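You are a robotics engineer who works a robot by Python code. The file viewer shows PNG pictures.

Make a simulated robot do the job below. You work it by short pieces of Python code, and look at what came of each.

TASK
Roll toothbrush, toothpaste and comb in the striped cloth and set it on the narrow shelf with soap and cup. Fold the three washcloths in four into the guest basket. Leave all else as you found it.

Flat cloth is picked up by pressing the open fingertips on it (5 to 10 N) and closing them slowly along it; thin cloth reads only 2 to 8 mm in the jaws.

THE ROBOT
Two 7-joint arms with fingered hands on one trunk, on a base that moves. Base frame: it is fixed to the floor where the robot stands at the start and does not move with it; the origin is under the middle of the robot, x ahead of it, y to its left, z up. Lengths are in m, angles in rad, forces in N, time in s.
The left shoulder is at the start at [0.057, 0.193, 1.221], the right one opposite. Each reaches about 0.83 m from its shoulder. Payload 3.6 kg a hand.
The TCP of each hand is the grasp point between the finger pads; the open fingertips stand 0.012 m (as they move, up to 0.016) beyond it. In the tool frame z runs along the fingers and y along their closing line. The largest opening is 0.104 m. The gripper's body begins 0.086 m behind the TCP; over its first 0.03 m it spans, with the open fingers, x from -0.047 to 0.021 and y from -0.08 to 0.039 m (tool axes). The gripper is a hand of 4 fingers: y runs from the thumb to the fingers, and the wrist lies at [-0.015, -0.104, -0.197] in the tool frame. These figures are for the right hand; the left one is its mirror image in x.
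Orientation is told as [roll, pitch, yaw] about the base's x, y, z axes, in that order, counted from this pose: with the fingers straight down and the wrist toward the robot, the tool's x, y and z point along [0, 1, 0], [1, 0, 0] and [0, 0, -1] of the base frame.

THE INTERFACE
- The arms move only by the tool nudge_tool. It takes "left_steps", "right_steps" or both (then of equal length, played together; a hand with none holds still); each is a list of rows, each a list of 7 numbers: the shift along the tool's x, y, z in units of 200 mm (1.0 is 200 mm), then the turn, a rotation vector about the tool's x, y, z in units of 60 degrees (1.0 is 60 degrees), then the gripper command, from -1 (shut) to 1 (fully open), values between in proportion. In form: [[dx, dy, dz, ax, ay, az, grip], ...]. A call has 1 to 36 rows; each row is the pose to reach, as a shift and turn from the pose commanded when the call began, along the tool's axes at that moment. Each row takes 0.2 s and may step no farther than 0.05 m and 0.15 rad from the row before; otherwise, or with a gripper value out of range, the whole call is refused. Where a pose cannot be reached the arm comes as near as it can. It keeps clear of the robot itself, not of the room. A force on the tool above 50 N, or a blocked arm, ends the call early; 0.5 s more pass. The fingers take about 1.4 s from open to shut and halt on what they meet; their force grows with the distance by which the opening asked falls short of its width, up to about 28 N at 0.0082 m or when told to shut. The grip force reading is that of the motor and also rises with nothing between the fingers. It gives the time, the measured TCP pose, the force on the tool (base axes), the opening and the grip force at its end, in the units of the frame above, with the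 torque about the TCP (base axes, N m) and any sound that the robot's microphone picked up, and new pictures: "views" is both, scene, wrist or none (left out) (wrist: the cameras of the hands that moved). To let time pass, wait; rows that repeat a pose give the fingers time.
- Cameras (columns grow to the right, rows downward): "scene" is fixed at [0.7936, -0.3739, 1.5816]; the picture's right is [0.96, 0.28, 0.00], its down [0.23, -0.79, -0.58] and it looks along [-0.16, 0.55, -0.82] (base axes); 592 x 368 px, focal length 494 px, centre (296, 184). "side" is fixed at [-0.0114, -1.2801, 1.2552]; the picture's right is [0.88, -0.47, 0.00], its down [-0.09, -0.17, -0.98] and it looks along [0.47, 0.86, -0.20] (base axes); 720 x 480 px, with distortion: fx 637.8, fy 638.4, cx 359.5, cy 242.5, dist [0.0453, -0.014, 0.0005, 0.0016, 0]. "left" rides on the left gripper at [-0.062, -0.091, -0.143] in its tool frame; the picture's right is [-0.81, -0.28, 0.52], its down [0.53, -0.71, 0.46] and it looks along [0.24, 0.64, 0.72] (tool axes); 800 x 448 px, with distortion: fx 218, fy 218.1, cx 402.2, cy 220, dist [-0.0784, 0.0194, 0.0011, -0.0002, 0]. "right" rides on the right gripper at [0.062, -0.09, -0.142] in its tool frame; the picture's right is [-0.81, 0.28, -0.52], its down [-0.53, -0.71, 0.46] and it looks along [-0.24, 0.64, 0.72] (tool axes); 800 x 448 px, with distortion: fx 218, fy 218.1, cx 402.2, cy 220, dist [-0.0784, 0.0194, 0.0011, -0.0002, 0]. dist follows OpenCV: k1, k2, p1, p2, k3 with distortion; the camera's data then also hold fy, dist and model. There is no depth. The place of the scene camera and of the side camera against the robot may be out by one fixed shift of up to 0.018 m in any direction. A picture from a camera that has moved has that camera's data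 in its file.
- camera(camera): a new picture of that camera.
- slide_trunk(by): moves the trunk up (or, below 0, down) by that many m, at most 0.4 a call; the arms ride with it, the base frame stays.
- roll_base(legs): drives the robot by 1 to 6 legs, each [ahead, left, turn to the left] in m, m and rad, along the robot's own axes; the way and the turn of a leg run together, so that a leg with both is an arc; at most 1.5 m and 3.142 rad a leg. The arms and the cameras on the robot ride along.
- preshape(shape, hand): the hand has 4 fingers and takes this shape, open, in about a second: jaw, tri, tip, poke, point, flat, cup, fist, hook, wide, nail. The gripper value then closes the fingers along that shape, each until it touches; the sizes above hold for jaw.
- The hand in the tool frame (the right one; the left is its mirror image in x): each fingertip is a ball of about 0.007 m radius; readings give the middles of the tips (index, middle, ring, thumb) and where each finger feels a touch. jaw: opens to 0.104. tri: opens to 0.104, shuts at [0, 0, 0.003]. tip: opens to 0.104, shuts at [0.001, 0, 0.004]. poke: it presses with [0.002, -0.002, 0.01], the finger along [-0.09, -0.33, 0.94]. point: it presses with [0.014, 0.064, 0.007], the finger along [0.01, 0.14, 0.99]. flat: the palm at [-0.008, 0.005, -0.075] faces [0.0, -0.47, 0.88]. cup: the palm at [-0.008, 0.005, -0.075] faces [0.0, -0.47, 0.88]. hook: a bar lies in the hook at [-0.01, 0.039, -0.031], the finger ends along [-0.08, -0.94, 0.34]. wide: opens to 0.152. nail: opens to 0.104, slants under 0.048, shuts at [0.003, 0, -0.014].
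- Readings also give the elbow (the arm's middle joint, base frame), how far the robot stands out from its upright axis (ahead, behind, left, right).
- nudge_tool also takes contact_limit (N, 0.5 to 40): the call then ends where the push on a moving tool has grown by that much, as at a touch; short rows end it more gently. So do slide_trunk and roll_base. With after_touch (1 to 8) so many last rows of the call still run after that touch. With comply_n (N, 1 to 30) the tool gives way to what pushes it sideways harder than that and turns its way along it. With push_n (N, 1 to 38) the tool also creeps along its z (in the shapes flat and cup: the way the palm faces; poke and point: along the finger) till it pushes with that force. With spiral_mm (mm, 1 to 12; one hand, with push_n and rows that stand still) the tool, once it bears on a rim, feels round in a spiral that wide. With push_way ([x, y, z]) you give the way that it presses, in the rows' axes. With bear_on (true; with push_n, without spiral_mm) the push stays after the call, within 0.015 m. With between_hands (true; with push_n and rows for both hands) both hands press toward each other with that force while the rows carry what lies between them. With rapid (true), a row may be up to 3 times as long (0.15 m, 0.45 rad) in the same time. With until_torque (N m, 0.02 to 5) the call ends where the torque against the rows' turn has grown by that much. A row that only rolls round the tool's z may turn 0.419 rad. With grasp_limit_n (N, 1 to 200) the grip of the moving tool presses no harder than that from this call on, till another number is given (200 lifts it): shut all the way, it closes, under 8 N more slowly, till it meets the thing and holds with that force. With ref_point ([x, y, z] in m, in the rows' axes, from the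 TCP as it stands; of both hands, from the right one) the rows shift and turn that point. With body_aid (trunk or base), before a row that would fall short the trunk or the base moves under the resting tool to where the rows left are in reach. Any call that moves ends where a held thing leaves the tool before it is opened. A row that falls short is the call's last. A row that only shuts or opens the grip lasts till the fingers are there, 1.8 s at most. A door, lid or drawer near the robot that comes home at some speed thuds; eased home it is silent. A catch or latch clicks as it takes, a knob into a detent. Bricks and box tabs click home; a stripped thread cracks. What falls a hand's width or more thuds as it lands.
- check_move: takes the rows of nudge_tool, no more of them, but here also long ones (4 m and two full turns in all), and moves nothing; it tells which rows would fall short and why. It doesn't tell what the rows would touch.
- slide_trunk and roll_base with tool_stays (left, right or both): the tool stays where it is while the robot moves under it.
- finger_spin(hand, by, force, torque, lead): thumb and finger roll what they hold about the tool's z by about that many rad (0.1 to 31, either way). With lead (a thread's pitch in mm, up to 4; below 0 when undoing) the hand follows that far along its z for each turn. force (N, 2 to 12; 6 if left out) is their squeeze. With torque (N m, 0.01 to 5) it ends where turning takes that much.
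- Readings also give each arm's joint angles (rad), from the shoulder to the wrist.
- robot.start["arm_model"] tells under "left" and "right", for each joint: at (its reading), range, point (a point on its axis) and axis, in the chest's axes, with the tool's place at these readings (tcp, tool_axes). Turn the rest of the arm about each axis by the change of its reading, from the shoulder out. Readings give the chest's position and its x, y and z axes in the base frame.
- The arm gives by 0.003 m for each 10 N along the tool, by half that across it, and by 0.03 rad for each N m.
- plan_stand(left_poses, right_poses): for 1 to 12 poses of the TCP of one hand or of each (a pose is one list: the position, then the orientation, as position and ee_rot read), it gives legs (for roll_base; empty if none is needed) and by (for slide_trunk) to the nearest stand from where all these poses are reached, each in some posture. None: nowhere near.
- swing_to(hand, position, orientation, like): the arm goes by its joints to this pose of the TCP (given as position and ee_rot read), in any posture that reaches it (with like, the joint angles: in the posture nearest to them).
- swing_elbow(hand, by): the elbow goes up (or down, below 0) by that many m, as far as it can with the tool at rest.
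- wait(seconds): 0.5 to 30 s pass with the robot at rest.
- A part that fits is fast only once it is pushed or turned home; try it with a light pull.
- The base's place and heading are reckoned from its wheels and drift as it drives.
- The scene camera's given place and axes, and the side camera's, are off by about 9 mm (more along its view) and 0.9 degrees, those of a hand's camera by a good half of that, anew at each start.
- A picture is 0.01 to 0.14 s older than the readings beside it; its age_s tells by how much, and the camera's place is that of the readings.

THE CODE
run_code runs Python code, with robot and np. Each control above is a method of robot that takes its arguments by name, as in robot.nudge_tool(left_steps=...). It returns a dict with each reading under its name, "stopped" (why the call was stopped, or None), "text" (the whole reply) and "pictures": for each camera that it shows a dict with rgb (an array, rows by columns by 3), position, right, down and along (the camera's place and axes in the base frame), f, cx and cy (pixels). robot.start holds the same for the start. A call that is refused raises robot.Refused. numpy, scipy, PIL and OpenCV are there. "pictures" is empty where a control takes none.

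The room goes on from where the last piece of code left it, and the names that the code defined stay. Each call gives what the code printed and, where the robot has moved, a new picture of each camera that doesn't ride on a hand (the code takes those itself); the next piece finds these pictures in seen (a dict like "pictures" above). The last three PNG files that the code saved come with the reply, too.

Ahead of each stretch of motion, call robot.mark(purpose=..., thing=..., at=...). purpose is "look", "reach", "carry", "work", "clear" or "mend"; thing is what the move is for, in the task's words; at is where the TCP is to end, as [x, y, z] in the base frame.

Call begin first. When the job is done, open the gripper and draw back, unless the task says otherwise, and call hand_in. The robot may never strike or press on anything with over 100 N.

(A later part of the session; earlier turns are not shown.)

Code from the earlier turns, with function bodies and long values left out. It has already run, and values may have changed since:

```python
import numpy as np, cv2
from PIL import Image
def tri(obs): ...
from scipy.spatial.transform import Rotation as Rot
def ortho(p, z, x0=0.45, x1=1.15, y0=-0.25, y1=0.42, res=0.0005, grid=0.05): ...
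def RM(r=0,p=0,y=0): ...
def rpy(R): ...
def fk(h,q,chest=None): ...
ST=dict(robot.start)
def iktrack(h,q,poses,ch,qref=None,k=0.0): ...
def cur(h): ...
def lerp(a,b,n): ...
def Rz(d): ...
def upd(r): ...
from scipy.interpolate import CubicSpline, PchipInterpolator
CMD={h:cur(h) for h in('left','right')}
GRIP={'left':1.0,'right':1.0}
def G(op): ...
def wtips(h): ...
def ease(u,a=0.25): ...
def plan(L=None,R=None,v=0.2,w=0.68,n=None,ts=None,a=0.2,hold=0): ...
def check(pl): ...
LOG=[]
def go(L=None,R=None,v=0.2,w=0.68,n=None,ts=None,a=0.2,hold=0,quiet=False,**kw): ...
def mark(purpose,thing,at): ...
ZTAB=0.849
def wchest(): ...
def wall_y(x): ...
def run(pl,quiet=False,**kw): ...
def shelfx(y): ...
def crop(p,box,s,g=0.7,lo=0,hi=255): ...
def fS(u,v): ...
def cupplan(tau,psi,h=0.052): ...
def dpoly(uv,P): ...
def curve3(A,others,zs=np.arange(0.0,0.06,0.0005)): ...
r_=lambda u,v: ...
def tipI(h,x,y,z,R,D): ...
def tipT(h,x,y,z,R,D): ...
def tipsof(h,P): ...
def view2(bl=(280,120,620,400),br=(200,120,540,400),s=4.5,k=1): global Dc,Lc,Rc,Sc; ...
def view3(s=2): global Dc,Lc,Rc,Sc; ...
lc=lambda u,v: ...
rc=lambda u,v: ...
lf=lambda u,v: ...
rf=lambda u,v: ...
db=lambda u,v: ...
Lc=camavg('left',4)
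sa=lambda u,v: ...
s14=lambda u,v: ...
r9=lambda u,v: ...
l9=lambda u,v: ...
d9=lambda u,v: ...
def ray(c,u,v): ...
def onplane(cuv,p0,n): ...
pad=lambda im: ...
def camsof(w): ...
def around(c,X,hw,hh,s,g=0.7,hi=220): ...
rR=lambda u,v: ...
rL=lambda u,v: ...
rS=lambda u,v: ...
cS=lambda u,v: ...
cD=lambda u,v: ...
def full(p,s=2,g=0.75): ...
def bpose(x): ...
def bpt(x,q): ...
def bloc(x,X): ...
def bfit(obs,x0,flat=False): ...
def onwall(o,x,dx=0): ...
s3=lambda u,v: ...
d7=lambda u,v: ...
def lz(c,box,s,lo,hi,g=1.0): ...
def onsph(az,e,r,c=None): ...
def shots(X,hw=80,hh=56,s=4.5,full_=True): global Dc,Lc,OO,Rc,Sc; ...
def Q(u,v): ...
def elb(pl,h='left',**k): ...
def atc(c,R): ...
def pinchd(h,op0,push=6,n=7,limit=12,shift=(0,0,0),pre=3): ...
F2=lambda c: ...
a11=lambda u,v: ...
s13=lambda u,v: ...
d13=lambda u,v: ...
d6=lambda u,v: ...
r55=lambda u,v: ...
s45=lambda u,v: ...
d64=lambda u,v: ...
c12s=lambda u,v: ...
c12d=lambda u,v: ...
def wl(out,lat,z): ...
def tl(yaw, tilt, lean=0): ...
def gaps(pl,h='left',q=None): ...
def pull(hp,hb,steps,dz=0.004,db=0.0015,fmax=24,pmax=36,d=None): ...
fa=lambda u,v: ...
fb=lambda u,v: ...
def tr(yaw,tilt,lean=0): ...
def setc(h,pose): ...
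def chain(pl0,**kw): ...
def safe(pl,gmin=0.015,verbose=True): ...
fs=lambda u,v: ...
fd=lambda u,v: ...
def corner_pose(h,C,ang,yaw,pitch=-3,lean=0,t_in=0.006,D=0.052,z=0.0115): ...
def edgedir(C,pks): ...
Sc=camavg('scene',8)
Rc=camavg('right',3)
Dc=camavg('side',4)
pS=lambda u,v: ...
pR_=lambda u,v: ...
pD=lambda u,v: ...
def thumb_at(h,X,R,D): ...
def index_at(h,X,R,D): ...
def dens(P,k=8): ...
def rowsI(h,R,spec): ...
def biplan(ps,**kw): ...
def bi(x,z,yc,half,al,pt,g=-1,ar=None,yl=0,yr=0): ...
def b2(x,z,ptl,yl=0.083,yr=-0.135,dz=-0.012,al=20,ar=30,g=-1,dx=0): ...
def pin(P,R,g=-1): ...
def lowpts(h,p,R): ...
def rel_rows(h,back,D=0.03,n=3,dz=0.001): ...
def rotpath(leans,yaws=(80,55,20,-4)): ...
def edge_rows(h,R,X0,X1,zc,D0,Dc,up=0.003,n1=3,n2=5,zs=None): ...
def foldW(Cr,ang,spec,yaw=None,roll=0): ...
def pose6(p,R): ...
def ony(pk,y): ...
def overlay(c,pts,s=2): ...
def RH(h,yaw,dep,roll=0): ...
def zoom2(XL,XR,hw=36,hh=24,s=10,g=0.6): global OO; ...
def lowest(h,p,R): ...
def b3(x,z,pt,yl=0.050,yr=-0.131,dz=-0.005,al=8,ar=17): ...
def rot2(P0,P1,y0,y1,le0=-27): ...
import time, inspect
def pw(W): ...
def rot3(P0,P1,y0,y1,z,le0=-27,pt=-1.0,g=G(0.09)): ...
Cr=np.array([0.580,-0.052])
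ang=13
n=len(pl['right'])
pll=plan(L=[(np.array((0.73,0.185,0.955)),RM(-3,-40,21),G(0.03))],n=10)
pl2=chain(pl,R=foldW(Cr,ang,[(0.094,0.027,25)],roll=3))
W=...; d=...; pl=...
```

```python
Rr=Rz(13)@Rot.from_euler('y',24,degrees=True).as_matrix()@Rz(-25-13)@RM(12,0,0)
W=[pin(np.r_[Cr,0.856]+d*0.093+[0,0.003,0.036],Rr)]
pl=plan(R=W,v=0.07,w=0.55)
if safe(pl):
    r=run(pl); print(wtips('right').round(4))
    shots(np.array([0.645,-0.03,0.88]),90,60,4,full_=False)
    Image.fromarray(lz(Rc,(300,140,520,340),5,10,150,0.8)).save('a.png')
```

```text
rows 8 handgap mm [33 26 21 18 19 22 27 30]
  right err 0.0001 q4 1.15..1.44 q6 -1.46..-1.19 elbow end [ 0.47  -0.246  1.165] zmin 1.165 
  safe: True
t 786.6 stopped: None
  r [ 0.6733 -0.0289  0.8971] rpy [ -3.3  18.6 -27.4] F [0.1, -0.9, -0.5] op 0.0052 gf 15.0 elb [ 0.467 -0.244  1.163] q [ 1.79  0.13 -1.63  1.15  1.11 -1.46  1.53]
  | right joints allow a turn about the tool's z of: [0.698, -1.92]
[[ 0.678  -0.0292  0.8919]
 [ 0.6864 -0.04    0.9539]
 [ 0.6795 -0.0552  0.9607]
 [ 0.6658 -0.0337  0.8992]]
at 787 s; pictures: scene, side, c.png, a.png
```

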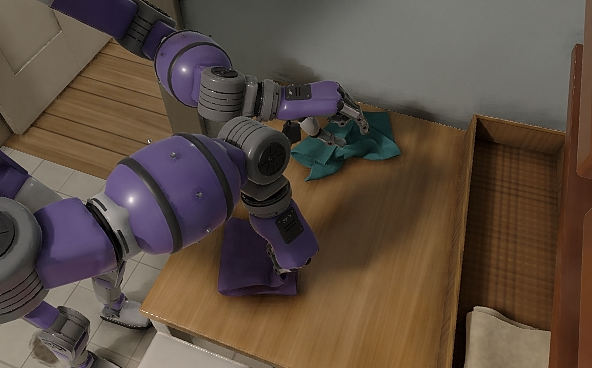

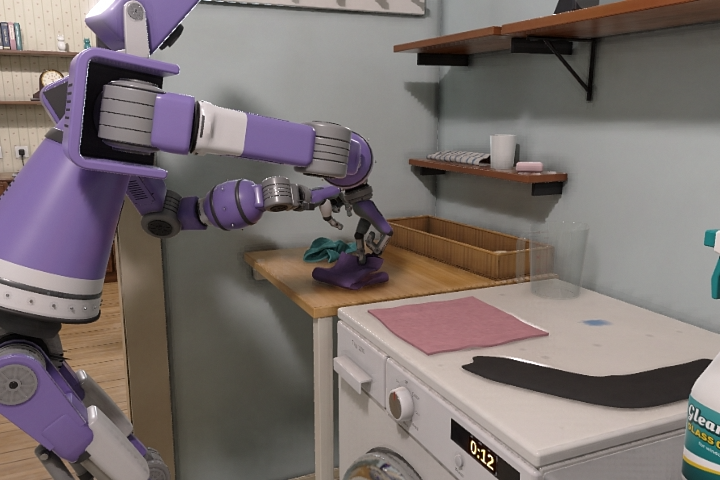

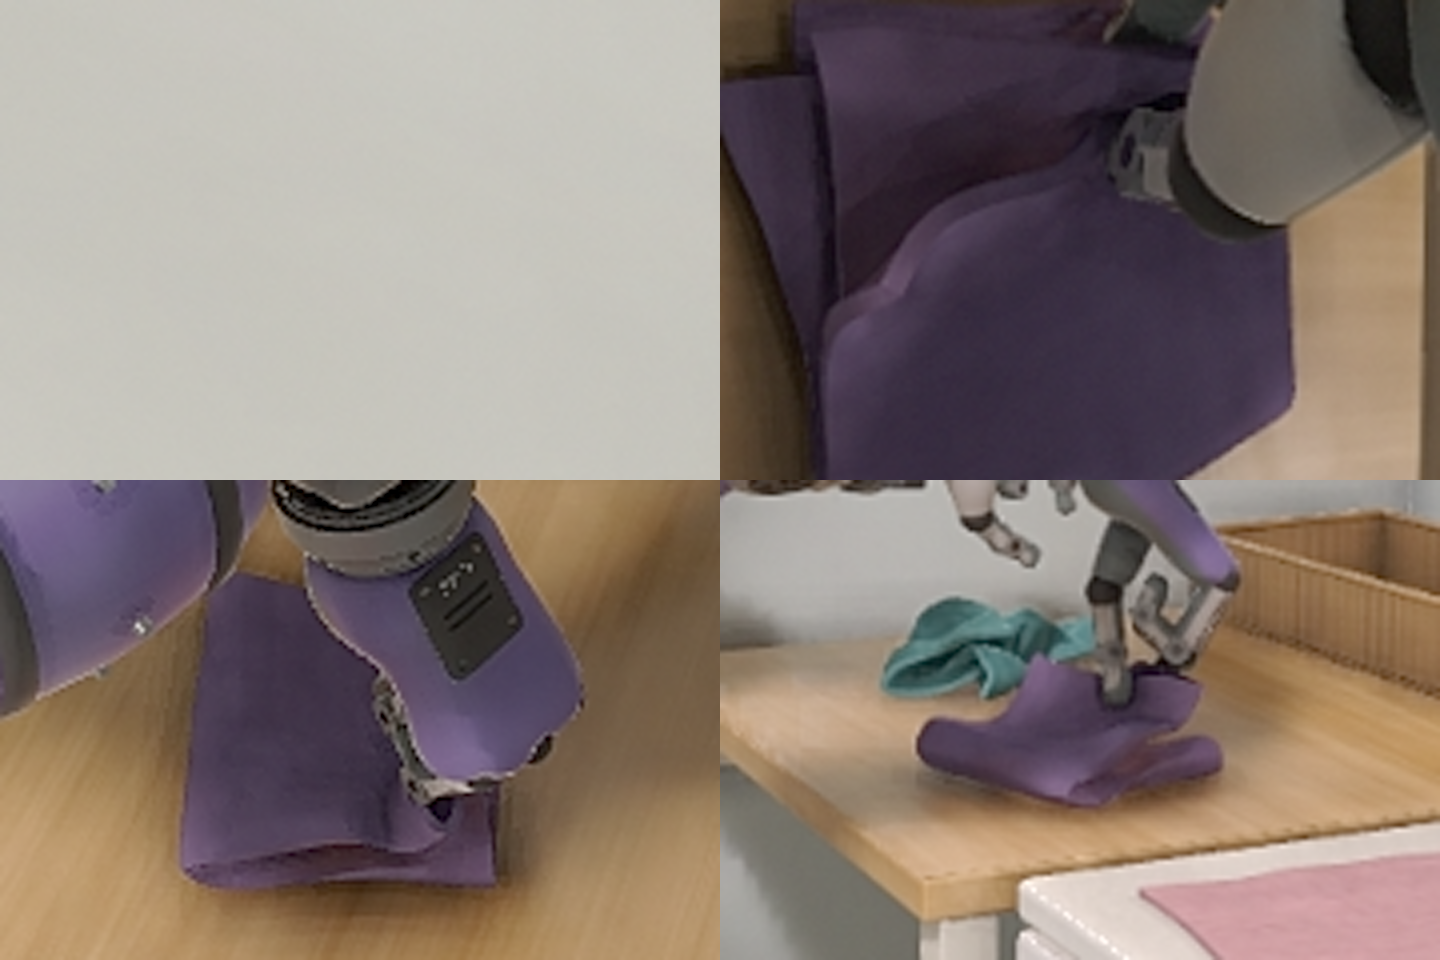

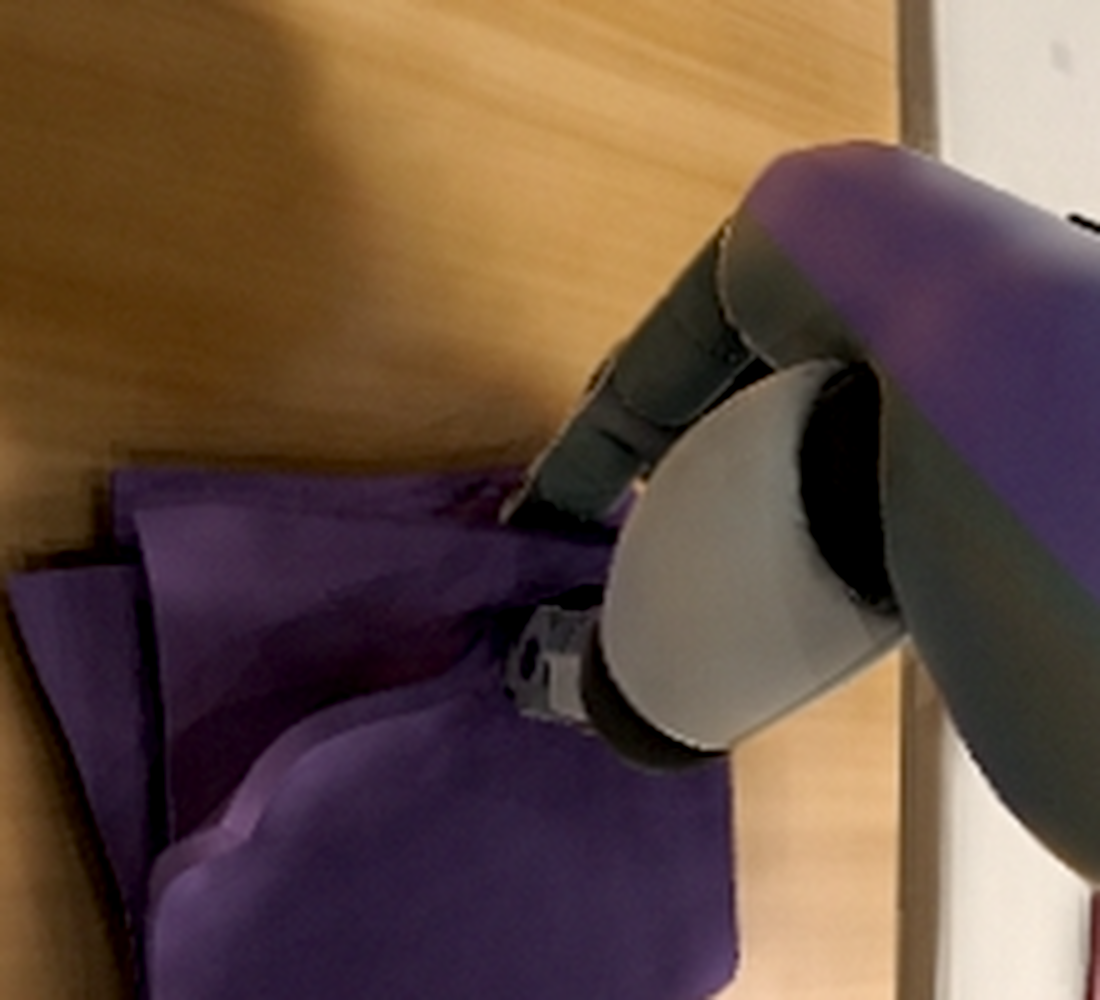

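```python
T=np.array([0.6665,-0.030,0.897]); d=np.array([np.cos(np.radians(25)),np.sin(np.radians(25)),0])
rows=[thumb_at('right',T+d*s+[0,0,h],RM(-3,pt,yw),D) for s,h,pt,yw,D in [(0.0,0.0,18,-27,0.026),(0.002,-0.002,16,-25,0.038),(0.007,-0.006,13,-22,0.049),(0.014,-0.010,9,-18,0.056),(0.022,-0.011,5,-14,0.058),(0.027,-0.004,2,-10,0.058),(0.027,0.010,0,-6,0.056)]]
pl=chain({'right':rows},R=[(rows[-1][0]+[-0.012,-0.02,0.035],RM(2,-6,3),G(0.04)),(np.array([0.68,-0.12,0.965]),RM(8,-15,12),G(0.035))],v=0.14,a=0.15)
if safe(pl) and check(pl):
    mark('clear','purple washcloth',pl['right'][-1][0])
    r=run(pl); print(wtips('right').round(4))
    shots(np.array([0.64,-0.03,0.87]),72,48,5,full_=False)
    Image.fromarray(np.hstack([ortho(c,ZTAB+0.018,0.50,0.80,-0.17,0.12,0.0005) for c in (Sc,Rc)])).save('a.png')
```

```text
rows 15 handgap mm [ 34  31  25  16   7   1   0   2  14  30  48  71  99 129 143]
  right err 0.0001 q4 1.13..1.92 q6 -1.44..-0.83 elbow end [ 0.4   -0.437  1.192] zmin 1.162 
  safe: False
at 787 s; pictures: none, as the robot has not moved
```

```python
rows=[thumb_at('right',T+d*s+[0,0,h],RM(ro,pt,yw),D) for s,h,ro,pt,yw,D in [(0.0,0.0,-2,18,-27,0.026),(0.002,-0.002,1,16,-25,0.038),(0.007,-0.006,5,13,-21,0.049),(0.014,-0.010,8,9,-16,0.056),(0.022,-0.011,10,5,-11,0.058),(0.027,-0.004,11,2,-6,0.058),(0.027,0.010,11,0,-2,0.056)]]
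pl=chain({'right':rows},R=[(rows[-1][0]+[-0.012,-0.02,0.035],RM(10,-6,5),G(0.04)),(np.array([0.68,-0.12,0.965]),RM(10,-15,12),G(0.035))],v=0.14,a=0.15)
if safe(pl) and check(pl):
    mark('clear','purple washcloth',pl['right'][-1][0])
    r=run(pl); print(wtips('right').round(4))
    shots(np.array([0.64,-0.03,0.87]),72,48,5,full_=False)
    Image.fromarray(np.hstack([ortho(c,ZTAB+0.018,0.50,0.80,-0.17,0.12,0.0005) for c in (Sc,Rc)])).save('a.png')
```

```text
rows 14 handgap mm [ 35  34  31  26  21  21  26  31  46  62  82 106 134 148]
  right err 0.0002 q4 1.17..1.91 q6 -1.43..-0.80 elbow end [ 0.395 -0.441  1.183] zmin 1.151 
  safe: True
check 14 rows: every row is in reach
t 789.9 stopped: None
  r [ 0.6801 -0.121   0.9645] rpy [ 10.3 -15.   11.9] F [0.0, 0.2, 0.2] op 0.0348 gf 0.2 elb [ 0.395 -0.441  1.185] q [ 1.82  0.81 -1.71  1.9   0.55 -0.79  1.38]
  | right joints allow a turn about the tool's z of: [2.443, -0.524]
[[ 0.7045 -0.1155  0.9667]
 [ 0.6677 -0.141   1.0073]
 [ 0.668  -0.1592  1.0106]
 [ 0.6556 -0.1254  0.9548]]
at 790 s; pictures: scene, side, c.png, a.png
```

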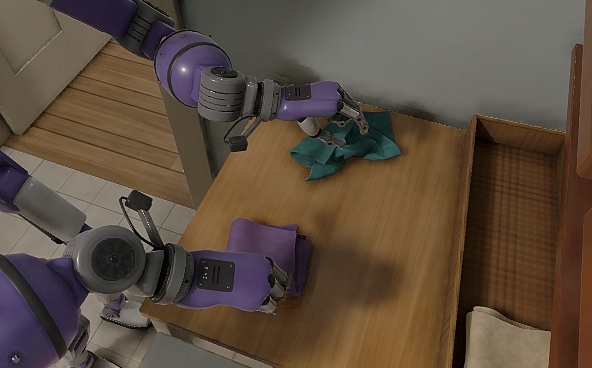

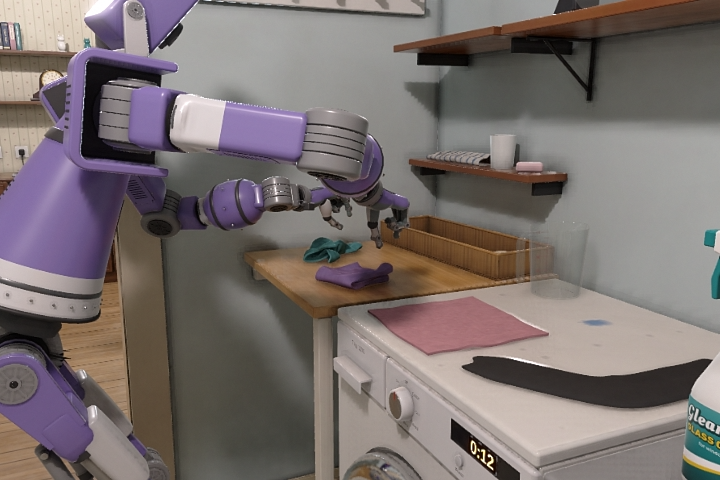

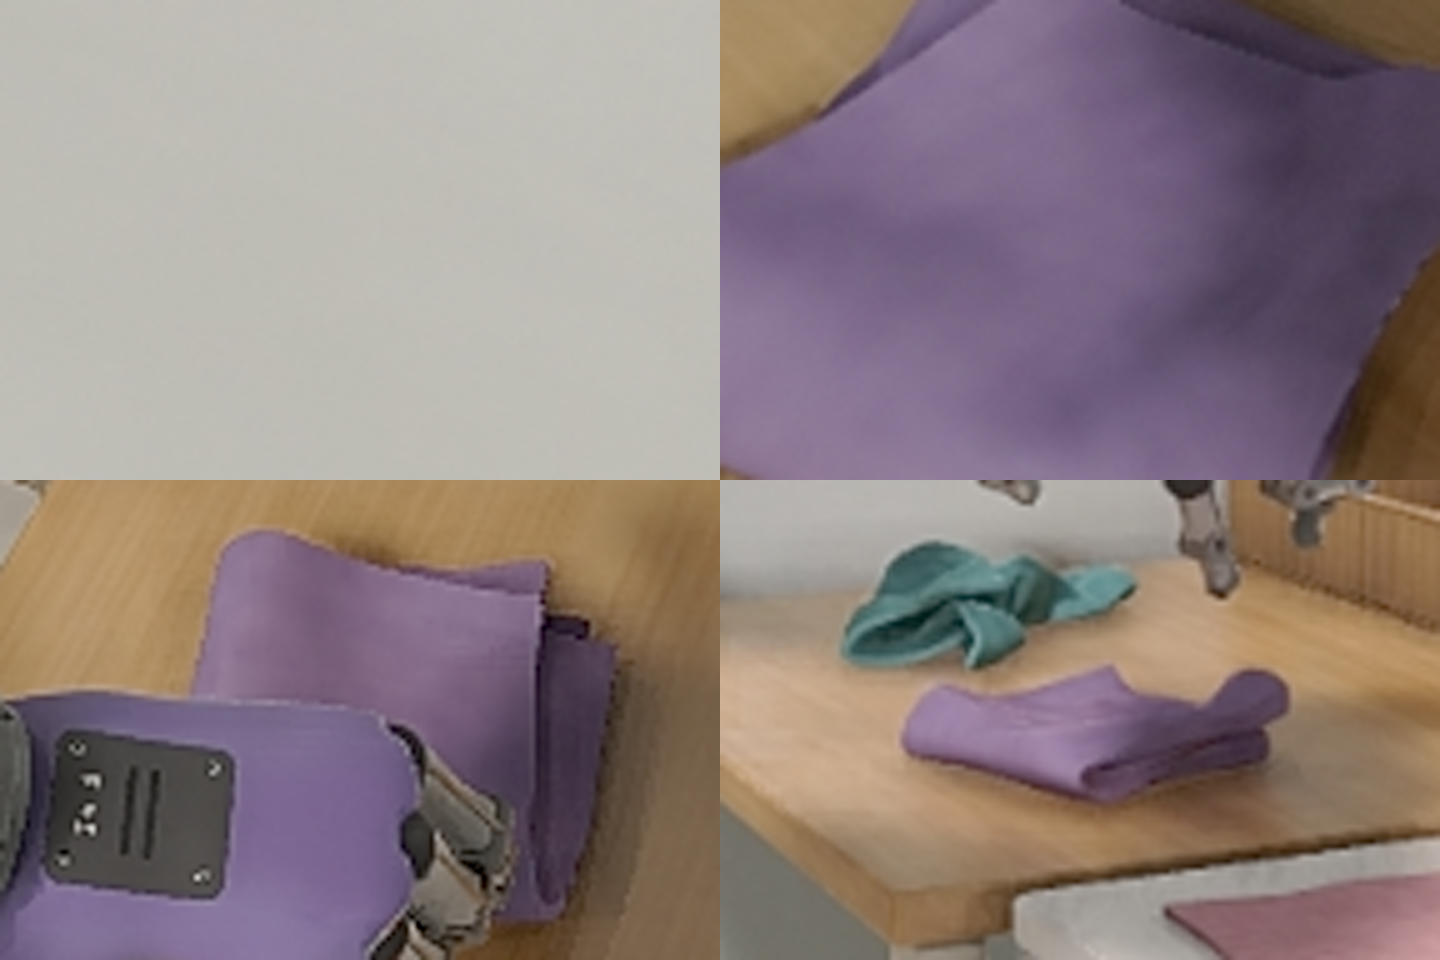

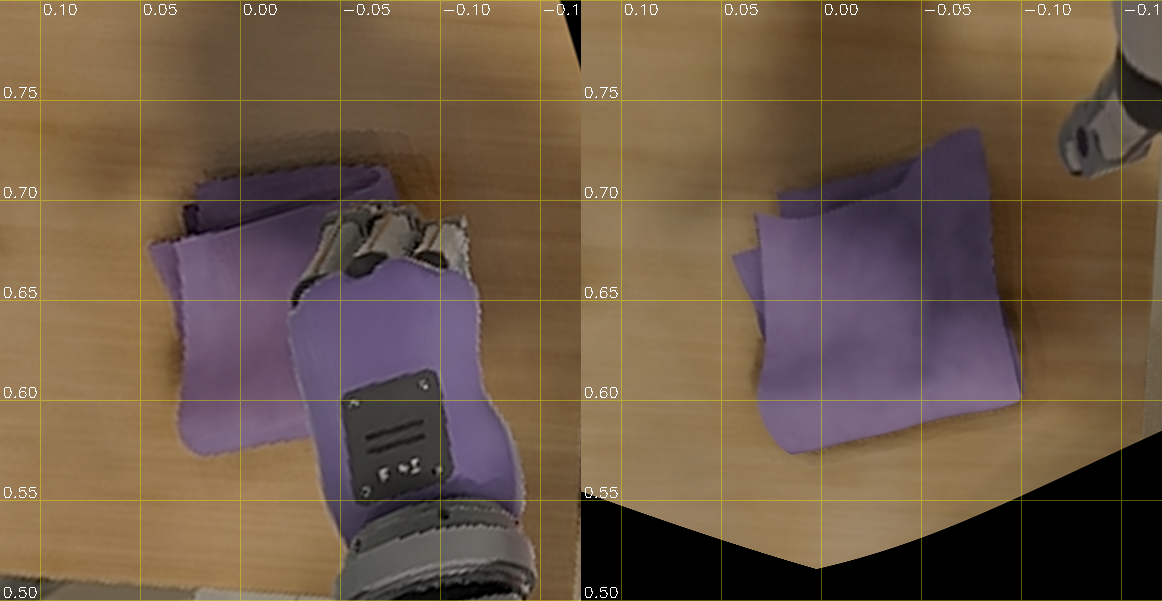

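```python
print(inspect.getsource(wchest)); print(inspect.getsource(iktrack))
ks=[k for k in LOG[-1] if 'chest' in k or 'trunk' in k or 'robot x' in k]; print(ks)
seen_=None
for r_ in LOG[-60:]:
    t=str([r_[k] for k in ks])
    if t!=seen_: print(r_['clock'],t)
    seen_=t
```

```text
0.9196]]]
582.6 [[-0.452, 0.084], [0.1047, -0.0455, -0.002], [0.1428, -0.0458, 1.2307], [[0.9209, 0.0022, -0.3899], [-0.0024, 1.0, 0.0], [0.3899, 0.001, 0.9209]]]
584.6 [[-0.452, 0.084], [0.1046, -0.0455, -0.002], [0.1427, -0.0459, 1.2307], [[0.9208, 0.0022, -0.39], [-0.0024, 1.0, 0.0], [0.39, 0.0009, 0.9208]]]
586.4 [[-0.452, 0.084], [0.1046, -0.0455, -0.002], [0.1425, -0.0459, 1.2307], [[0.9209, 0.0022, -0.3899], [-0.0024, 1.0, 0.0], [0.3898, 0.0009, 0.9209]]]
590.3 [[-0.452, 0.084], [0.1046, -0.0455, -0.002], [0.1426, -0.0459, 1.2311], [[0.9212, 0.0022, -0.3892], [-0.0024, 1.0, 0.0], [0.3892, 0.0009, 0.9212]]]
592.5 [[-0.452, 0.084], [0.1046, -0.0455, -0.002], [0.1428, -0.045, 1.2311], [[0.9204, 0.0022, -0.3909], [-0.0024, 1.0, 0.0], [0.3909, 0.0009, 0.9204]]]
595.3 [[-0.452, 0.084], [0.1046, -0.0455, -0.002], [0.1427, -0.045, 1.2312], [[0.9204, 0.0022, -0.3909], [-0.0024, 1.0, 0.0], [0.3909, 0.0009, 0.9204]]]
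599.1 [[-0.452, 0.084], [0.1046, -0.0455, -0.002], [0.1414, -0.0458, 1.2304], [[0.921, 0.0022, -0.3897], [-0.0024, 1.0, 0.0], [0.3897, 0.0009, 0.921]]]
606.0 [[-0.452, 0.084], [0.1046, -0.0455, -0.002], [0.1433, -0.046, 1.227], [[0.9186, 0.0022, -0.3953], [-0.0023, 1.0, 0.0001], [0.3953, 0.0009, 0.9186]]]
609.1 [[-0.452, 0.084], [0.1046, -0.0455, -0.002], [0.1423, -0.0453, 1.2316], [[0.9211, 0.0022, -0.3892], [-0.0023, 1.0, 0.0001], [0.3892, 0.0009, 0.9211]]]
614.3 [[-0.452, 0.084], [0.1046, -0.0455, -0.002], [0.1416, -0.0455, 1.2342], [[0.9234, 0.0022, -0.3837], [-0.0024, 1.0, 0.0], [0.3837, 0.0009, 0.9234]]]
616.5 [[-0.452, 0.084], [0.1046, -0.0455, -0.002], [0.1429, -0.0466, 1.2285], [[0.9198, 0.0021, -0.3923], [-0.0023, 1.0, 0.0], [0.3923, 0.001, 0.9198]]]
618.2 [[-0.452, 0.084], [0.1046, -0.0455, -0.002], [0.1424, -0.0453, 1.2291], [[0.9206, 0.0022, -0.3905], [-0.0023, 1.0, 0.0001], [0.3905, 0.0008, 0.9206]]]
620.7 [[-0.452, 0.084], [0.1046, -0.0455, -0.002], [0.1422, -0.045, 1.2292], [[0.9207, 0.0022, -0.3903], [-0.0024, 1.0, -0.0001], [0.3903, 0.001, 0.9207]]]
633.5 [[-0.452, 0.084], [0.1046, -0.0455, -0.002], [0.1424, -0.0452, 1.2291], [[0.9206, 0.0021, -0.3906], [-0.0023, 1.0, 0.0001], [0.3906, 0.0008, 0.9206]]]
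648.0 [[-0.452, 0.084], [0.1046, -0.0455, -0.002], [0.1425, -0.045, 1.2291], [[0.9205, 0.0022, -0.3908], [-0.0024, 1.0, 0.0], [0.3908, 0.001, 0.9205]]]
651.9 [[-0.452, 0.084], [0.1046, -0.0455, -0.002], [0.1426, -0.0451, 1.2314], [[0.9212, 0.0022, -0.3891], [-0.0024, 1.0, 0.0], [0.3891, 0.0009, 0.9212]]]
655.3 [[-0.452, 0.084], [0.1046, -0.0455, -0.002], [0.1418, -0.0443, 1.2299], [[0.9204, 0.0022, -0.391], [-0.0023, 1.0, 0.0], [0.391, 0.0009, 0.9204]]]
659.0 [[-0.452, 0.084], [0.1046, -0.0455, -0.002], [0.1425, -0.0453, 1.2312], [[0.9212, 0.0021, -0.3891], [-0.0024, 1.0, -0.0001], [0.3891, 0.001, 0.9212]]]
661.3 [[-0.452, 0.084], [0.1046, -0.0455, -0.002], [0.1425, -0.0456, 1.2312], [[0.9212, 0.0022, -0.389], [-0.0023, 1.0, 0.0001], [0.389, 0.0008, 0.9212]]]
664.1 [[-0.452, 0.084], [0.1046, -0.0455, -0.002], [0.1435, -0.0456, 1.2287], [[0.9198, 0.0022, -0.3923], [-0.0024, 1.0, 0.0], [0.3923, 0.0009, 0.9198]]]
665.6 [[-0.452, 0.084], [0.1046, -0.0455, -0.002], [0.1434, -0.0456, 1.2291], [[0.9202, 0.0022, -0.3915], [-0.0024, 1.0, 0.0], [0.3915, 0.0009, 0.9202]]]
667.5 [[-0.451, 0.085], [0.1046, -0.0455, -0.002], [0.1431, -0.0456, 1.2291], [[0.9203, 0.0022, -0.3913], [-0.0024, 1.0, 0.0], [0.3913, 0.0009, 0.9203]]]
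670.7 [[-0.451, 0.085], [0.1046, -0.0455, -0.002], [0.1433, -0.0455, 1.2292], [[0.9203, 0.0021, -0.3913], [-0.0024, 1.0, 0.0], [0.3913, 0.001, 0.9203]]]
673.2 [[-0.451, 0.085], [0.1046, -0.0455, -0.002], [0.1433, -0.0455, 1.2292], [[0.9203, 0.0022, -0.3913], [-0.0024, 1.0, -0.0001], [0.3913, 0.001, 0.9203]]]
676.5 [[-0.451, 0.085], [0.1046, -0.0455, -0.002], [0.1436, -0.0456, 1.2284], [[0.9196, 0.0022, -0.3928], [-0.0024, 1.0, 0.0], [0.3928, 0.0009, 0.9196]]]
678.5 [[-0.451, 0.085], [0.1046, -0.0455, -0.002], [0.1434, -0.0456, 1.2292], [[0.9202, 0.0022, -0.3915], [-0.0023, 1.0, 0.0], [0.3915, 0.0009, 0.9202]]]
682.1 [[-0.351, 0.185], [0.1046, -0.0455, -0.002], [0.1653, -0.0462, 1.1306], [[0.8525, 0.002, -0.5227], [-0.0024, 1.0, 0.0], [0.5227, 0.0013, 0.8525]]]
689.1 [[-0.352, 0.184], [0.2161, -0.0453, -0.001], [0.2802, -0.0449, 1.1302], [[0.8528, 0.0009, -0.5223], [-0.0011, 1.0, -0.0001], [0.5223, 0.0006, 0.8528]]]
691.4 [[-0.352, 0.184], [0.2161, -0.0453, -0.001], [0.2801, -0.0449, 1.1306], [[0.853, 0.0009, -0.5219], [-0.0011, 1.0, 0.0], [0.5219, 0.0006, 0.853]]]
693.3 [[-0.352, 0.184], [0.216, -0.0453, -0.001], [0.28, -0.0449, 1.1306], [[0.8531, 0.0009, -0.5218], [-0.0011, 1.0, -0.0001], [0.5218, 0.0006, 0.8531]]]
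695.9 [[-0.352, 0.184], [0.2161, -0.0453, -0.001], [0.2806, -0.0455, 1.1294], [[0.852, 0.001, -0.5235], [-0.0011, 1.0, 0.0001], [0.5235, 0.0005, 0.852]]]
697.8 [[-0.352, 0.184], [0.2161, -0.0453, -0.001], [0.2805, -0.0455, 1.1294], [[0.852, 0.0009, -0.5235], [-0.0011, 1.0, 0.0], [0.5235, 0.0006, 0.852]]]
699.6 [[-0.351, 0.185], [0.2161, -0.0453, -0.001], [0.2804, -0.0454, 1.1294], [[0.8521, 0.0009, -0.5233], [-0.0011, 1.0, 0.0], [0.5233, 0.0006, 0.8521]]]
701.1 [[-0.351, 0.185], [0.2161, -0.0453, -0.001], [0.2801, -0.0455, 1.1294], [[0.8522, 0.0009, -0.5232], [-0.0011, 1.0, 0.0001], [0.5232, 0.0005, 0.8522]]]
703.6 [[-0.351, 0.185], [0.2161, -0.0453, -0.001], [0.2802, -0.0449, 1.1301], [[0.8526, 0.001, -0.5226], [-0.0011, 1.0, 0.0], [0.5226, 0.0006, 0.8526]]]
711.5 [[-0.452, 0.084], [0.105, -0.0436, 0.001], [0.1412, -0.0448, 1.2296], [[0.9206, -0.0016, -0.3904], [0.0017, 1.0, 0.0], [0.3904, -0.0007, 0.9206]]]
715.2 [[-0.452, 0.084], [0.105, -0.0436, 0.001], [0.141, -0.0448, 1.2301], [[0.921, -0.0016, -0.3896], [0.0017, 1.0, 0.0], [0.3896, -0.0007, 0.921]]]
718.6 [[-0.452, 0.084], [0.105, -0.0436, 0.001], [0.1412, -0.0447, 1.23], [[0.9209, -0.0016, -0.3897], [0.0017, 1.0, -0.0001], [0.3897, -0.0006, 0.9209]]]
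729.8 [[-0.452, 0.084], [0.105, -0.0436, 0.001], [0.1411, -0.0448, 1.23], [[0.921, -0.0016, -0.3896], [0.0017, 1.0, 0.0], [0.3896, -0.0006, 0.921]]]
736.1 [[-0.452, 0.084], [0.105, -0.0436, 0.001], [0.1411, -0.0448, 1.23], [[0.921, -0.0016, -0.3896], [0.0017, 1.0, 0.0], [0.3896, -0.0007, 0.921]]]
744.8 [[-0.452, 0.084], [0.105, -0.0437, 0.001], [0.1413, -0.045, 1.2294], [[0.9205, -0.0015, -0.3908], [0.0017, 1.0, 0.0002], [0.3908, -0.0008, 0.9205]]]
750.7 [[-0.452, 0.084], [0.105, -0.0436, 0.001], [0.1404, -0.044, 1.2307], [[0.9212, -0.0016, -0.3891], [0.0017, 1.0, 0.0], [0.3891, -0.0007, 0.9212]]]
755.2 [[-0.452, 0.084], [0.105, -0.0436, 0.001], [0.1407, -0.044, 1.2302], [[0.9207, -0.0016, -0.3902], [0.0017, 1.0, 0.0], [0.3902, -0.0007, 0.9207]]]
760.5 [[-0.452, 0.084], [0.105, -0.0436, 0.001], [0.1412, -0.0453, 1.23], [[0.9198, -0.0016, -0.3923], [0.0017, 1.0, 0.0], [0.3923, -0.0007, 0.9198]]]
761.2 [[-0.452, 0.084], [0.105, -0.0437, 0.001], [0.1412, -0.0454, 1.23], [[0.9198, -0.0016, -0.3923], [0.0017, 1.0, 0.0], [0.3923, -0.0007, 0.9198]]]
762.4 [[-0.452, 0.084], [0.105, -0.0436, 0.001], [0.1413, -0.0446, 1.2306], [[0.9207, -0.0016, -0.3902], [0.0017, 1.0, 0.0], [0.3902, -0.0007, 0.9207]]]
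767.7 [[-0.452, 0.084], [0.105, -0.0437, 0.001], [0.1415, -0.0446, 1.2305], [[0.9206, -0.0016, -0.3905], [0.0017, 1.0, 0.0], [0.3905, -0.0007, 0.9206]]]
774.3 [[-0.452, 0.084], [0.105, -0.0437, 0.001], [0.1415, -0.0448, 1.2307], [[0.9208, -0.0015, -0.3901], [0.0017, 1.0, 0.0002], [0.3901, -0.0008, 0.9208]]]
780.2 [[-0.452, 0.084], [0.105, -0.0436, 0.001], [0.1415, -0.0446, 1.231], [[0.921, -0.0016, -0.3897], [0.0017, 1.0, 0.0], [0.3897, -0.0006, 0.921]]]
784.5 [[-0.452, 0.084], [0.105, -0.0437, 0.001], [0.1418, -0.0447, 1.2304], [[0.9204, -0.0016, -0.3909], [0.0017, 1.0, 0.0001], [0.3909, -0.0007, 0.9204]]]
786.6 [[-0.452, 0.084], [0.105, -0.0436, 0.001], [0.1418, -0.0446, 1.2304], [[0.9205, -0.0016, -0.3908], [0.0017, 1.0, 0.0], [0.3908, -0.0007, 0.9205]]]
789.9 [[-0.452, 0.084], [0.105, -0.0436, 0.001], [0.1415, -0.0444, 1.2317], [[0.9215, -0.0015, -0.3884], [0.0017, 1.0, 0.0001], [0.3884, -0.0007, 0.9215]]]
at 790 s; pictures: none, as the robot has not moved
```

```python
def chest_at(bx,by,dz,hd=0):
    t=-dz/0.1; bow=23+8.5*t
    return (np.array([bx,by,0])+Rz(hd)@np.array([0.037+0.026*t,0,1.2305+dz]), Rz(hd)@Rot.from_euler('y',bow,degrees=True).as_matrix())
print(wchest()[0].round(3),wchest()[1].round(2),chest_at(0.105,-0.044,0))
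def sim(h,q,ch,W,n=8,show=True):
    a=fk(h,q,ch)[:2]; worst=[1,1,9,0]
    for b in W:
        b=(np.array(b[0],float),b[1]); o=iktrack(h,q,lerp(a,b,n),ch); q=o[-1][0]; a=b; E=o[-1][2][3]; Wr=o[-1][2][5]
        if show: print('  ',h[0],b[0].round(3),q.round(2),'err %.3f'%o[-1][1],'elb',E.round(3),'gap %.3f'%(wall_y(E[0])-E[1]-0.07),'wr',Wr.round(3),'wgap %.3f'%(wall_y(Wr[0])-Wr[1]-0.065))
    return q
def simtr(h,q,c0,c1,n=5):
    a=fk(h,q,chest_at(*c0))[:2]
    for s in np.arange(1,n+1)/n:
        o=iktrack(h,q,[a],chest_at(*(np.array(c0)+(np.array(c1)-np.array(c0))*s))); q=o[-1][0]
    return q
q=np.array(ST['left_joint angles']); c0=(0.105,-0.044,0)
RS=RM(0,-7,12)
W=[index_at('left',np.array([0.66,0.02,0.93]),RS,0.07),index_at('left',np.array([0.626,-0.032,0.87]),RS,0.076),index_at('left',np.array([0.56,-0.03,0.87]),RM(0,-8,12),0.076),index_at('left',np.array([0.503,-0.03,0.87]),RM(0,-44,12),0.062),(np.array([0.60,0.02,0.965]),RM(0,-48,9)),(np.array([0.76,0.06,1.055]),RM(0,-58,5))]
q1=sim('left',q,chest_at(*c0),W)
for dz,bx in [(0,0.23),(-0.05,0.23),(-0.08,0.22)]:
    print(dz,bx)
    q2=simtr('left',q1,c0,(0.105,-0.044,dz))
    for yb in (0.06,):
        sim('left',q2,chest_at(bx,-0.044,dz),[(np.array([0.922,yb,1.042]),RM(0,-62,2)),(np.array([0.992,yb,0.992]),RM(0,-63,2)),(np.array([1.068,yb,0.972]),RM(0,-61,2)),(np.array([1.062,yb,0.953]),RM(0,-56,2)),(np.array([1.0,yb,0.91]),RM(0,-26,2)),(np.array([1.05,yb,0.881]),RM(0,-26,2))])
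```

```text
[ 0.143 -0.042  1.232] [[ 0.92 -0.    0.39]
 [ 0.    1.    0.  ]
 [-0.39  0.    0.92]] (array([ 0.142 , -0.044 ,  1.2305]), array([[ 0.92050485,  0.        ,  0.39073113],
       [ 0.        ,  1.        ,  0.        ],
       [-0.39073113,  0.        ,  0.92050485]]))
   l [0.625 0.014 0.93 ] [ 0.97  0.24 -0.74  1.96 -0.06 -1.75  0.92] err 0.000 elb [0.343 0.204 0.974] gap 0.124 wr [0.497 0.002 1.113] wgap 0.321
   l [ 0.588 -0.039  0.869] [ 0.86  0.16 -0.9   1.89 -0.23 -1.69  1.04] err 0.000 elb [0.314 0.177 0.951] gap 0.153 wr [ 0.46  -0.051  1.052] wgap 0.376
   l [ 0.522 -0.037  0.869] [ 0.74  0.21 -0.99  2.1  -0.34 -1.8   1.09] err 0.000 elb [0.278 0.191 0.935] gap 0.142 wr [ 0.391 -0.049  1.05 ] wgap 0.379
   l [ 0.478 -0.034  0.851] [ 0.59  0.33 -1.42  1.96 -1.18 -1.66  1.5 ] err 0.000 elb [0.223 0.223 0.925] gap 0.114 wr [ 0.268 -0.063  0.921] wgap 0.402
   l [0.6   0.02  0.965] [ 0.86  0.49 -1.17  2.15 -0.83 -1.5   1.31] err 0.000 elb [0.297 0.273 0.969] gap 0.059 wr [3.840e-01 1.000e-03 1.019e+00] wgap 0.330
   l [0.76  0.06  1.055] [ 1.17  0.53 -1.01  1.81 -0.64 -1.09  1.39] err 0.000 elb [0.366 0.286 1.03 ] gap 0.041 wr [0.537 0.056 1.071] wgap 0.265
0 0.23
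   l [0.922 0.06  1.042] [ 1.18  0.5  -1.02  1.61 -0.79 -0.91  1.56] err 0.000 elb [0.498 0.275 1.03 ] gap 0.042 wr [0.698 0.067 1.042] wgap 0.242
   l [0.992 0.06  0.992] [ 1.27  0.31 -1.05  1.09 -1.09 -0.72  1.93] err 0.000 elb [0.527 0.219 1.036] gap 0.097 wr [0.768 0.067 0.989] wgap 0.237
   l [1.068 0.06  0.972] [ 1.58 -0.1  -1.15  0.03 -1.72 -0.58  2.82] err 0.035 elb [0.571 0.131 1.095] gap 0.182 wr [0.839 0.079 0.999] wgap 0.220
   l [1.062 0.06  0.953] [ 1.58 -0.11 -1.09  0.03 -1.75 -0.5   2.81] err 0.028 elb [0.571 0.121 1.096] gap 0.192 wr [0.838 0.075 0.995] wgap 0.225
   l [1.   0.06 0.91] [ 1.64 -0.14 -0.04  0.03 -0.71 -0.27  0.77] err 0.031 elb [0.586 0.103 1.149] gap 0.209 wr [0.85  0.063 1.037] wgap 0.236
   l [1.05  0.06  0.881] [ 1.56 -0.25  1.39  0.27 -1.72 -0.13  0.33] err 0.043 elb [0.574 0.112 1.105] gap 0.201 wr [0.839 0.074 0.995] wgap 0.226
-0.05 0.23
   l [0.922 0.06  1.042] [ 1.29  0.53 -0.97  1.75 -0.64 -0.97  1.39] err 0.000 elb [0.515 0.285 0.99 ] gap 0.032 wr [0.698 0.067 1.042] wgap 0.242
   l [0.992 0.06  0.992] [ 1.34  0.37 -0.97  1.31 -0.89 -0.75  1.66] err 0.000 elb [0.536 0.239 0.988] gap 0.076 wr [0.769 0.067 0.989] wgap 0.237
   l [1.068 0.06  0.972] [ 1.54  0.13 -1.02  0.67 -1.19 -0.54  2.09] err 0.000 elb [0.578 0.165 1.032] gap 0.147 wr [0.845 0.067 0.976] wgap 0.232
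   l [1.062 0.06  0.953] [ 1.51  0.15 -0.98  0.73 -1.01 -0.51  1.88] err 0.000 elb [0.574 0.171 1.025] gap 0.141 wr [0.84  0.067 0.977] wgap 0.232
   l [1.   0.06 0.91] [ 1.54  0.31 -1.04  1.09  0.15 -0.84  0.97] err 0.000 elb [0.572 0.219 1.037] gap 0.094 wr [0.819 0.069 1.041] wgap 0.232
   l [1.05  0.06  0.881] [ 1.67  0.05 -1.05  0.43  0.2  -0.47  0.88] err 0.000 elb [0.594 0.138 1.07 ] gap 0.173 wr [0.869 0.069 1.012] wgap 0.229
-0.08 0.22
   l [0.922 0.06  1.042] [ 1.38  0.52 -0.93  1.78 -0.55 -0.99  1.3 ] err 0.000 elb [0.52  0.283 0.969] gap 0.033 wr [0.698 0.067 1.042] wgap 0.242
   l [0.992 0.06  0.992] [ 1.41  0.37 -0.94  1.36 -0.79 -0.75  1.55] err 0.000 elb [0.538 0.241 0.966] gap 0.074 wr [0.769 0.067 0.989] wgap 0.237
   l [1.068 0.06  0.972] [ 1.59  0.15 -0.95  0.76 -1.07 -0.52  1.89] err 0.000 elb [0.577 0.173 1.005] gap 0.139 wr [0.845 0.067 0.976] wgap 0.232
   l [1.062 0.06  0.953] [ 1.57  0.17 -0.93  0.81 -0.86 -0.51  1.69] err 0.000 elb [0.574 0.179 1.   ] gap 0.134 wr [0.84  0.067 0.977] wgap 0.232
   l [1.   0.06 0.91] [ 1.63  0.32 -1.03  1.12  0.2  -0.89  0.93] err 0.000 elb [0.575 0.222 1.02 ] gap 0.091 wr [0.819 0.069 1.041] wgap 0.232
   l [1.05  0.06  0.881] [ 1.74  0.09 -1.04  0.54  0.25 -0.57  0.84] err 0.000 elb [0.594 0.152 1.047] gap 0.160 wr [0.869 0.069 1.012] wgap 0.229
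at 790 s; pictures: none, as the robot has not moved
```

```python
RS=RM(0,-7,12); X0=np.array([0.626,-0.032])
Lw=[(np.array([0.68,0.10,0.965]),RM(0,-26,17),G(0.06)),index_at('left',np.r_[X0+[0.006,0.004],0.92],RS,0.1)]
Rw=[(np.array([0.69,-0.21,1.0]),RM(6,-28,14),G(0.035))]
pl=plan(L=Lw,v=0.18); n=len(pl['left']); pr=plan(R=Rw,n=7); pl['right']=pr['right']+[pr['right'][-1]]*(n-7)
if safe(pl) and check(pl):
    mark('reach','folded purple washcloth',index_at('left',np.r_[X0,0.87],RS,0.076)[0])
    r=run(pl,quiet=True)
    r=upd(robot.preshape(shape='tri',hand='left')); GRIP['left']=1.0; CMD['left']=cur('left')
    r=go(L=[index_at('left',np.r_[X0,0.884],RS,0.076)],n=5,quiet=True)
    r=go(L=[index_at('left',np.r_[X0,0.866],RS,0.076)],n=6,a=0,contact_limit=3.5); print(wtips('left').round(4))
    shots(np.array([0.62,-0.03,0.87]),72,48,5,full_=False)
```

```text
rows 11 handgap mm [147 143 132 122 113 104  88  67  50  42  40]
  left err 0.0001 q4 1.85..2.02 q6 -1.83..-1.15 elbow end [0.327 0.168 0.959] zmin 0.959 wall gap elbow 0.030 wrist 0.191
  right err 0.0001 q4 1.92..1.99 q6 -0.79..-0.60 elbow end [ 0.33  -0.497  1.187] zmin 1.186 
  safe: True
check 11 rows: every row is in reach
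t 796.9 stopped: stopped in row 6 (left hand): the force on the tool changed by as much as was asked; the commanded pose now lies on the row's line, as far along as the tool got
  l [ 0.5882 -0.04    0.8696] rpy [ 0.1 -7.3 12.1] F [-1.4, -0.4, 2.2] op 0.0605 gf 0.0 elb [0.313 0.173 0.947] q [ 0.84  0.14 -0.89  1.89 -0.25 -1.69  1.04]
  | left joints allow a turn about the tool's z of: [4.363, -1.047]
  | stopped in row 6 (left hand): the force on the tool changed by as much as was asked; the commanded pose now lies on the row's line, as far along as the tool got
[[ 0.6259 -0.0404  0.8699]
 [ 0.623  -0.0227  0.8698]
 [ 0.5695 -0.019   0.9239]
 [ 0.5504 -0.0475  0.8617]]
at 797 s; pictures: scene, side, c.png
```

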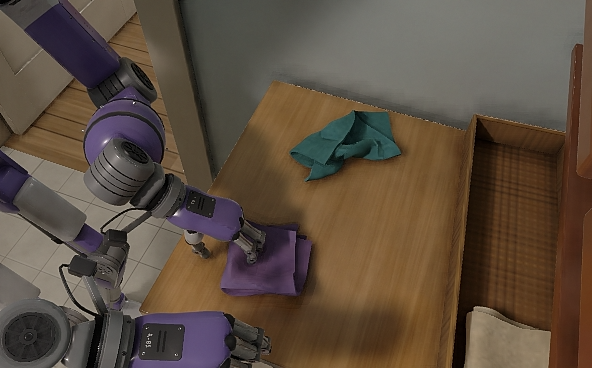

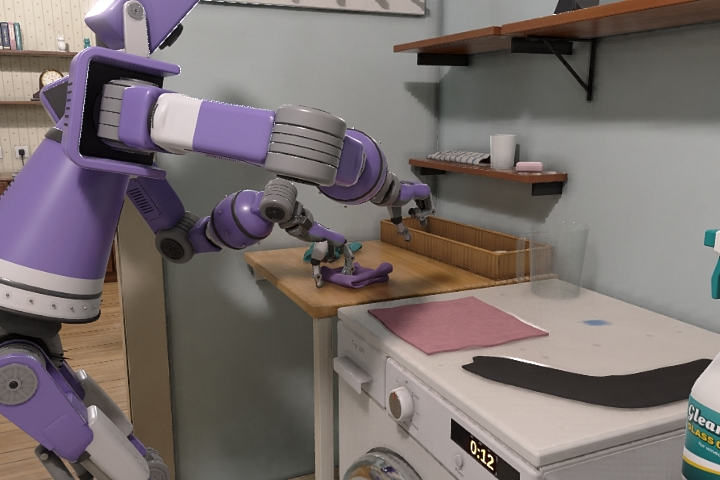

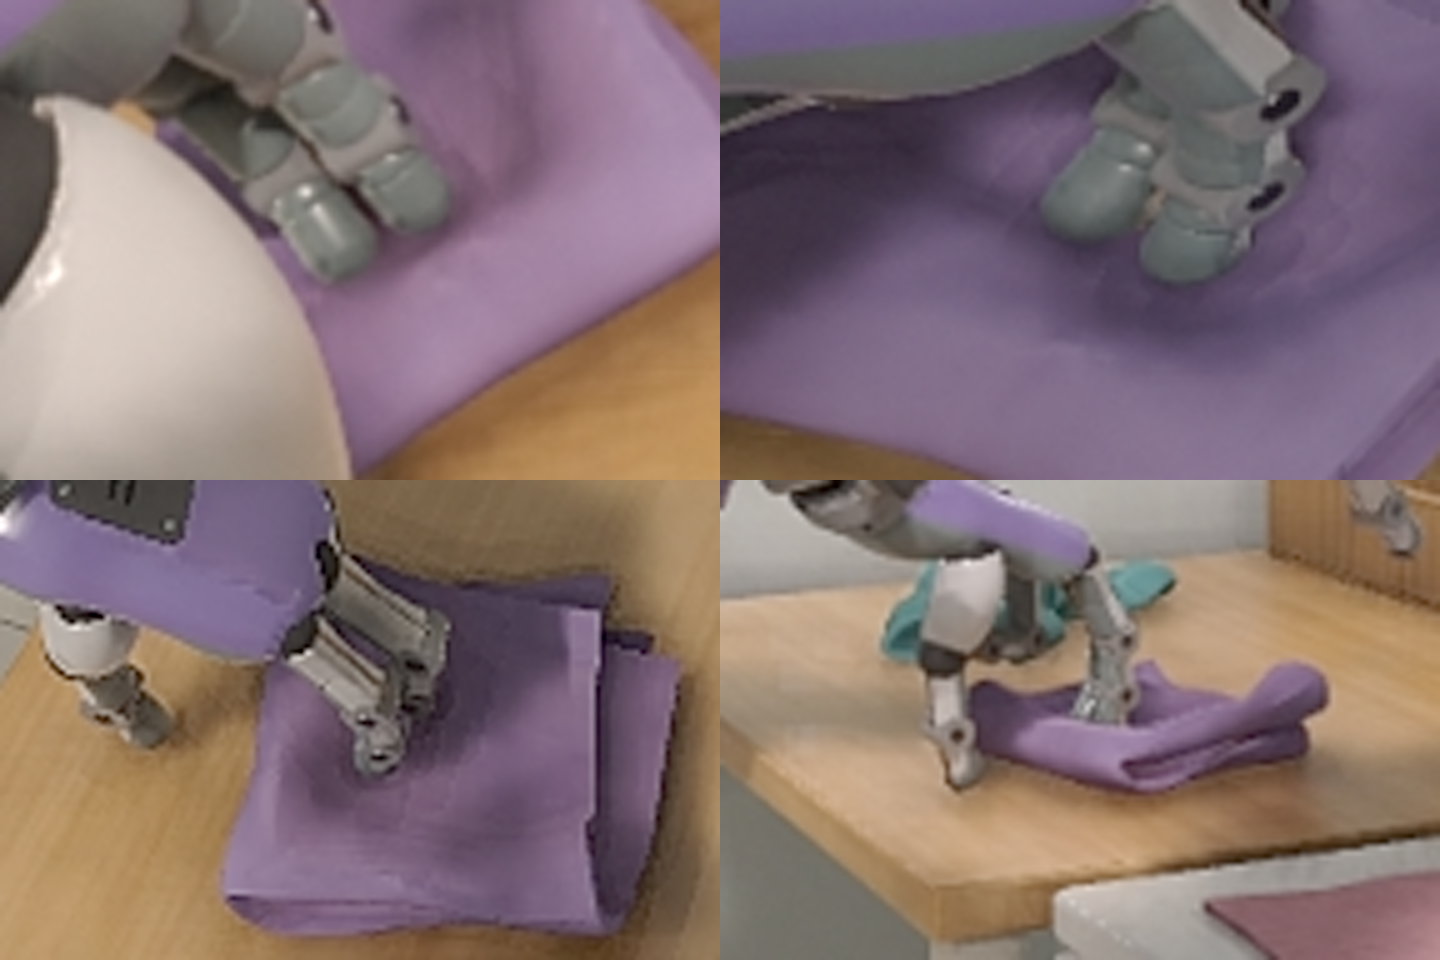

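```python
zc=0.8690
spec=[((0.609,-0.034),-7,12,0.076),((0.560,-0.037),-8,12,0.076),((0.532,-0.039),-24,12,0.074),((0.501,-0.040),-44,12,0.062)]
tt=np.r_[0,0.13,0.5,0.74,1.0]; A=np.array([[*X0,-7,12,0.076]]+[[*X,pt,yw,D] for X,pt,yw,D in spec]); fI=PchipInterpolator(tt,A)
S_=ease(np.arange(1,15)/14,0.2)
rows=[index_at('left',np.r_[a[:2],zc],RM(0,a[2],a[3]),a[4]) for a in fI(S_)]
RP=RM(0,-44,12)
sp=[((0.500,-0.040,0.8690),0.054),((0.499,-0.0405,0.870),0.046),((0.498,-0.0405,0.8705),0.039),((0.498,-0.0405,0.872),0.033),((0.498,-0.0405,0.874),0.028)]
rows2=rowsI('left',RP,sp); rows2+=[(rows2[-1][0],RP,-1)]*2
th=np.array([x[0]+x[1]@[0,-((x[2]+1)*0.052+0.0145)/2,0.003] for x in rows+rows2]); print(th.round(3).tolist())
pl={'left':rows+rows2}
if safe(pl) and check(pl):
    mark('reach','folded purple washcloth: slide its crease over the edge and pinch it',rows2[-1][0])
    r=run(pl,grasp_limit_n=18); print(wtips('left').round(4))
    shots(np.array([0.51,-0.04,0.86]),72,48,5,full_=False)
```

```text
[[0.55, -0.047, 0.861], [0.544, -0.048, 0.861], [0.533, -0.049, 0.861], [0.521, -0.05, 0.861], [0.509, -0.05, 0.86], [0.497, -0.051, 0.86], [0.486, -0.052, 0.859], [0.476, -0.052, 0.855], [0.469, -0.052, 0.846], [0.463, -0.052, 0.838], [0.459, -0.051, 0.832], [0.457, -0.05, 0.828], [0.457, -0.049, 0.827], [0.456, -0.048, 0.827], [0.461, -0.047, 0.832], [0.466, -0.046, 0.839], [0.47, -0.045, 0.844], [0.474, -0.044, 0.85], [0.477, -0.044, 0.855], [0.482, -0.043, 0.86], [0.482, -0.043, 0.86]]
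rows 21 handgap mm [ 65  67  70  76  82  90  98 115 143 166 176 186 192 194 191 188 186 183
 180 180 180]
  left err 0.0002 q4 1.89..2.10 q6 -1.79..-1.66 elbow end [0.23  0.214 0.924] zmin 0.922 wall gap elbow 0.122 wrist 0.376
  safe: True
check 21 rows: every row is in reach
t 802.1 stopped: None
  l [ 0.4858 -0.0406  0.868 ] rpy [ -0.1 -43.8  12. ] F [0.6, -0.1, 2.8] op 0.0111 gf 18.3 elb [0.231 0.216 0.922] q [ 0.6   0.3  -1.39  1.98 -1.17 -1.66  1.44]
  | left_mean force: [0.24, 0.56, 2.53]
  | right_mean force: [-0.44, 0.07, -0.33]
  | left joints allow a turn about the tool's z of: [5.236, -1.222]
[[ 0.4985 -0.046   0.874 ]
 [ 0.4942 -0.0299  0.874 ]
 [ 0.4336 -0.0264  0.909 ]
 [ 0.4784 -0.0424  0.8602]]
at 802 s; pictures: scene, side, c.png
```

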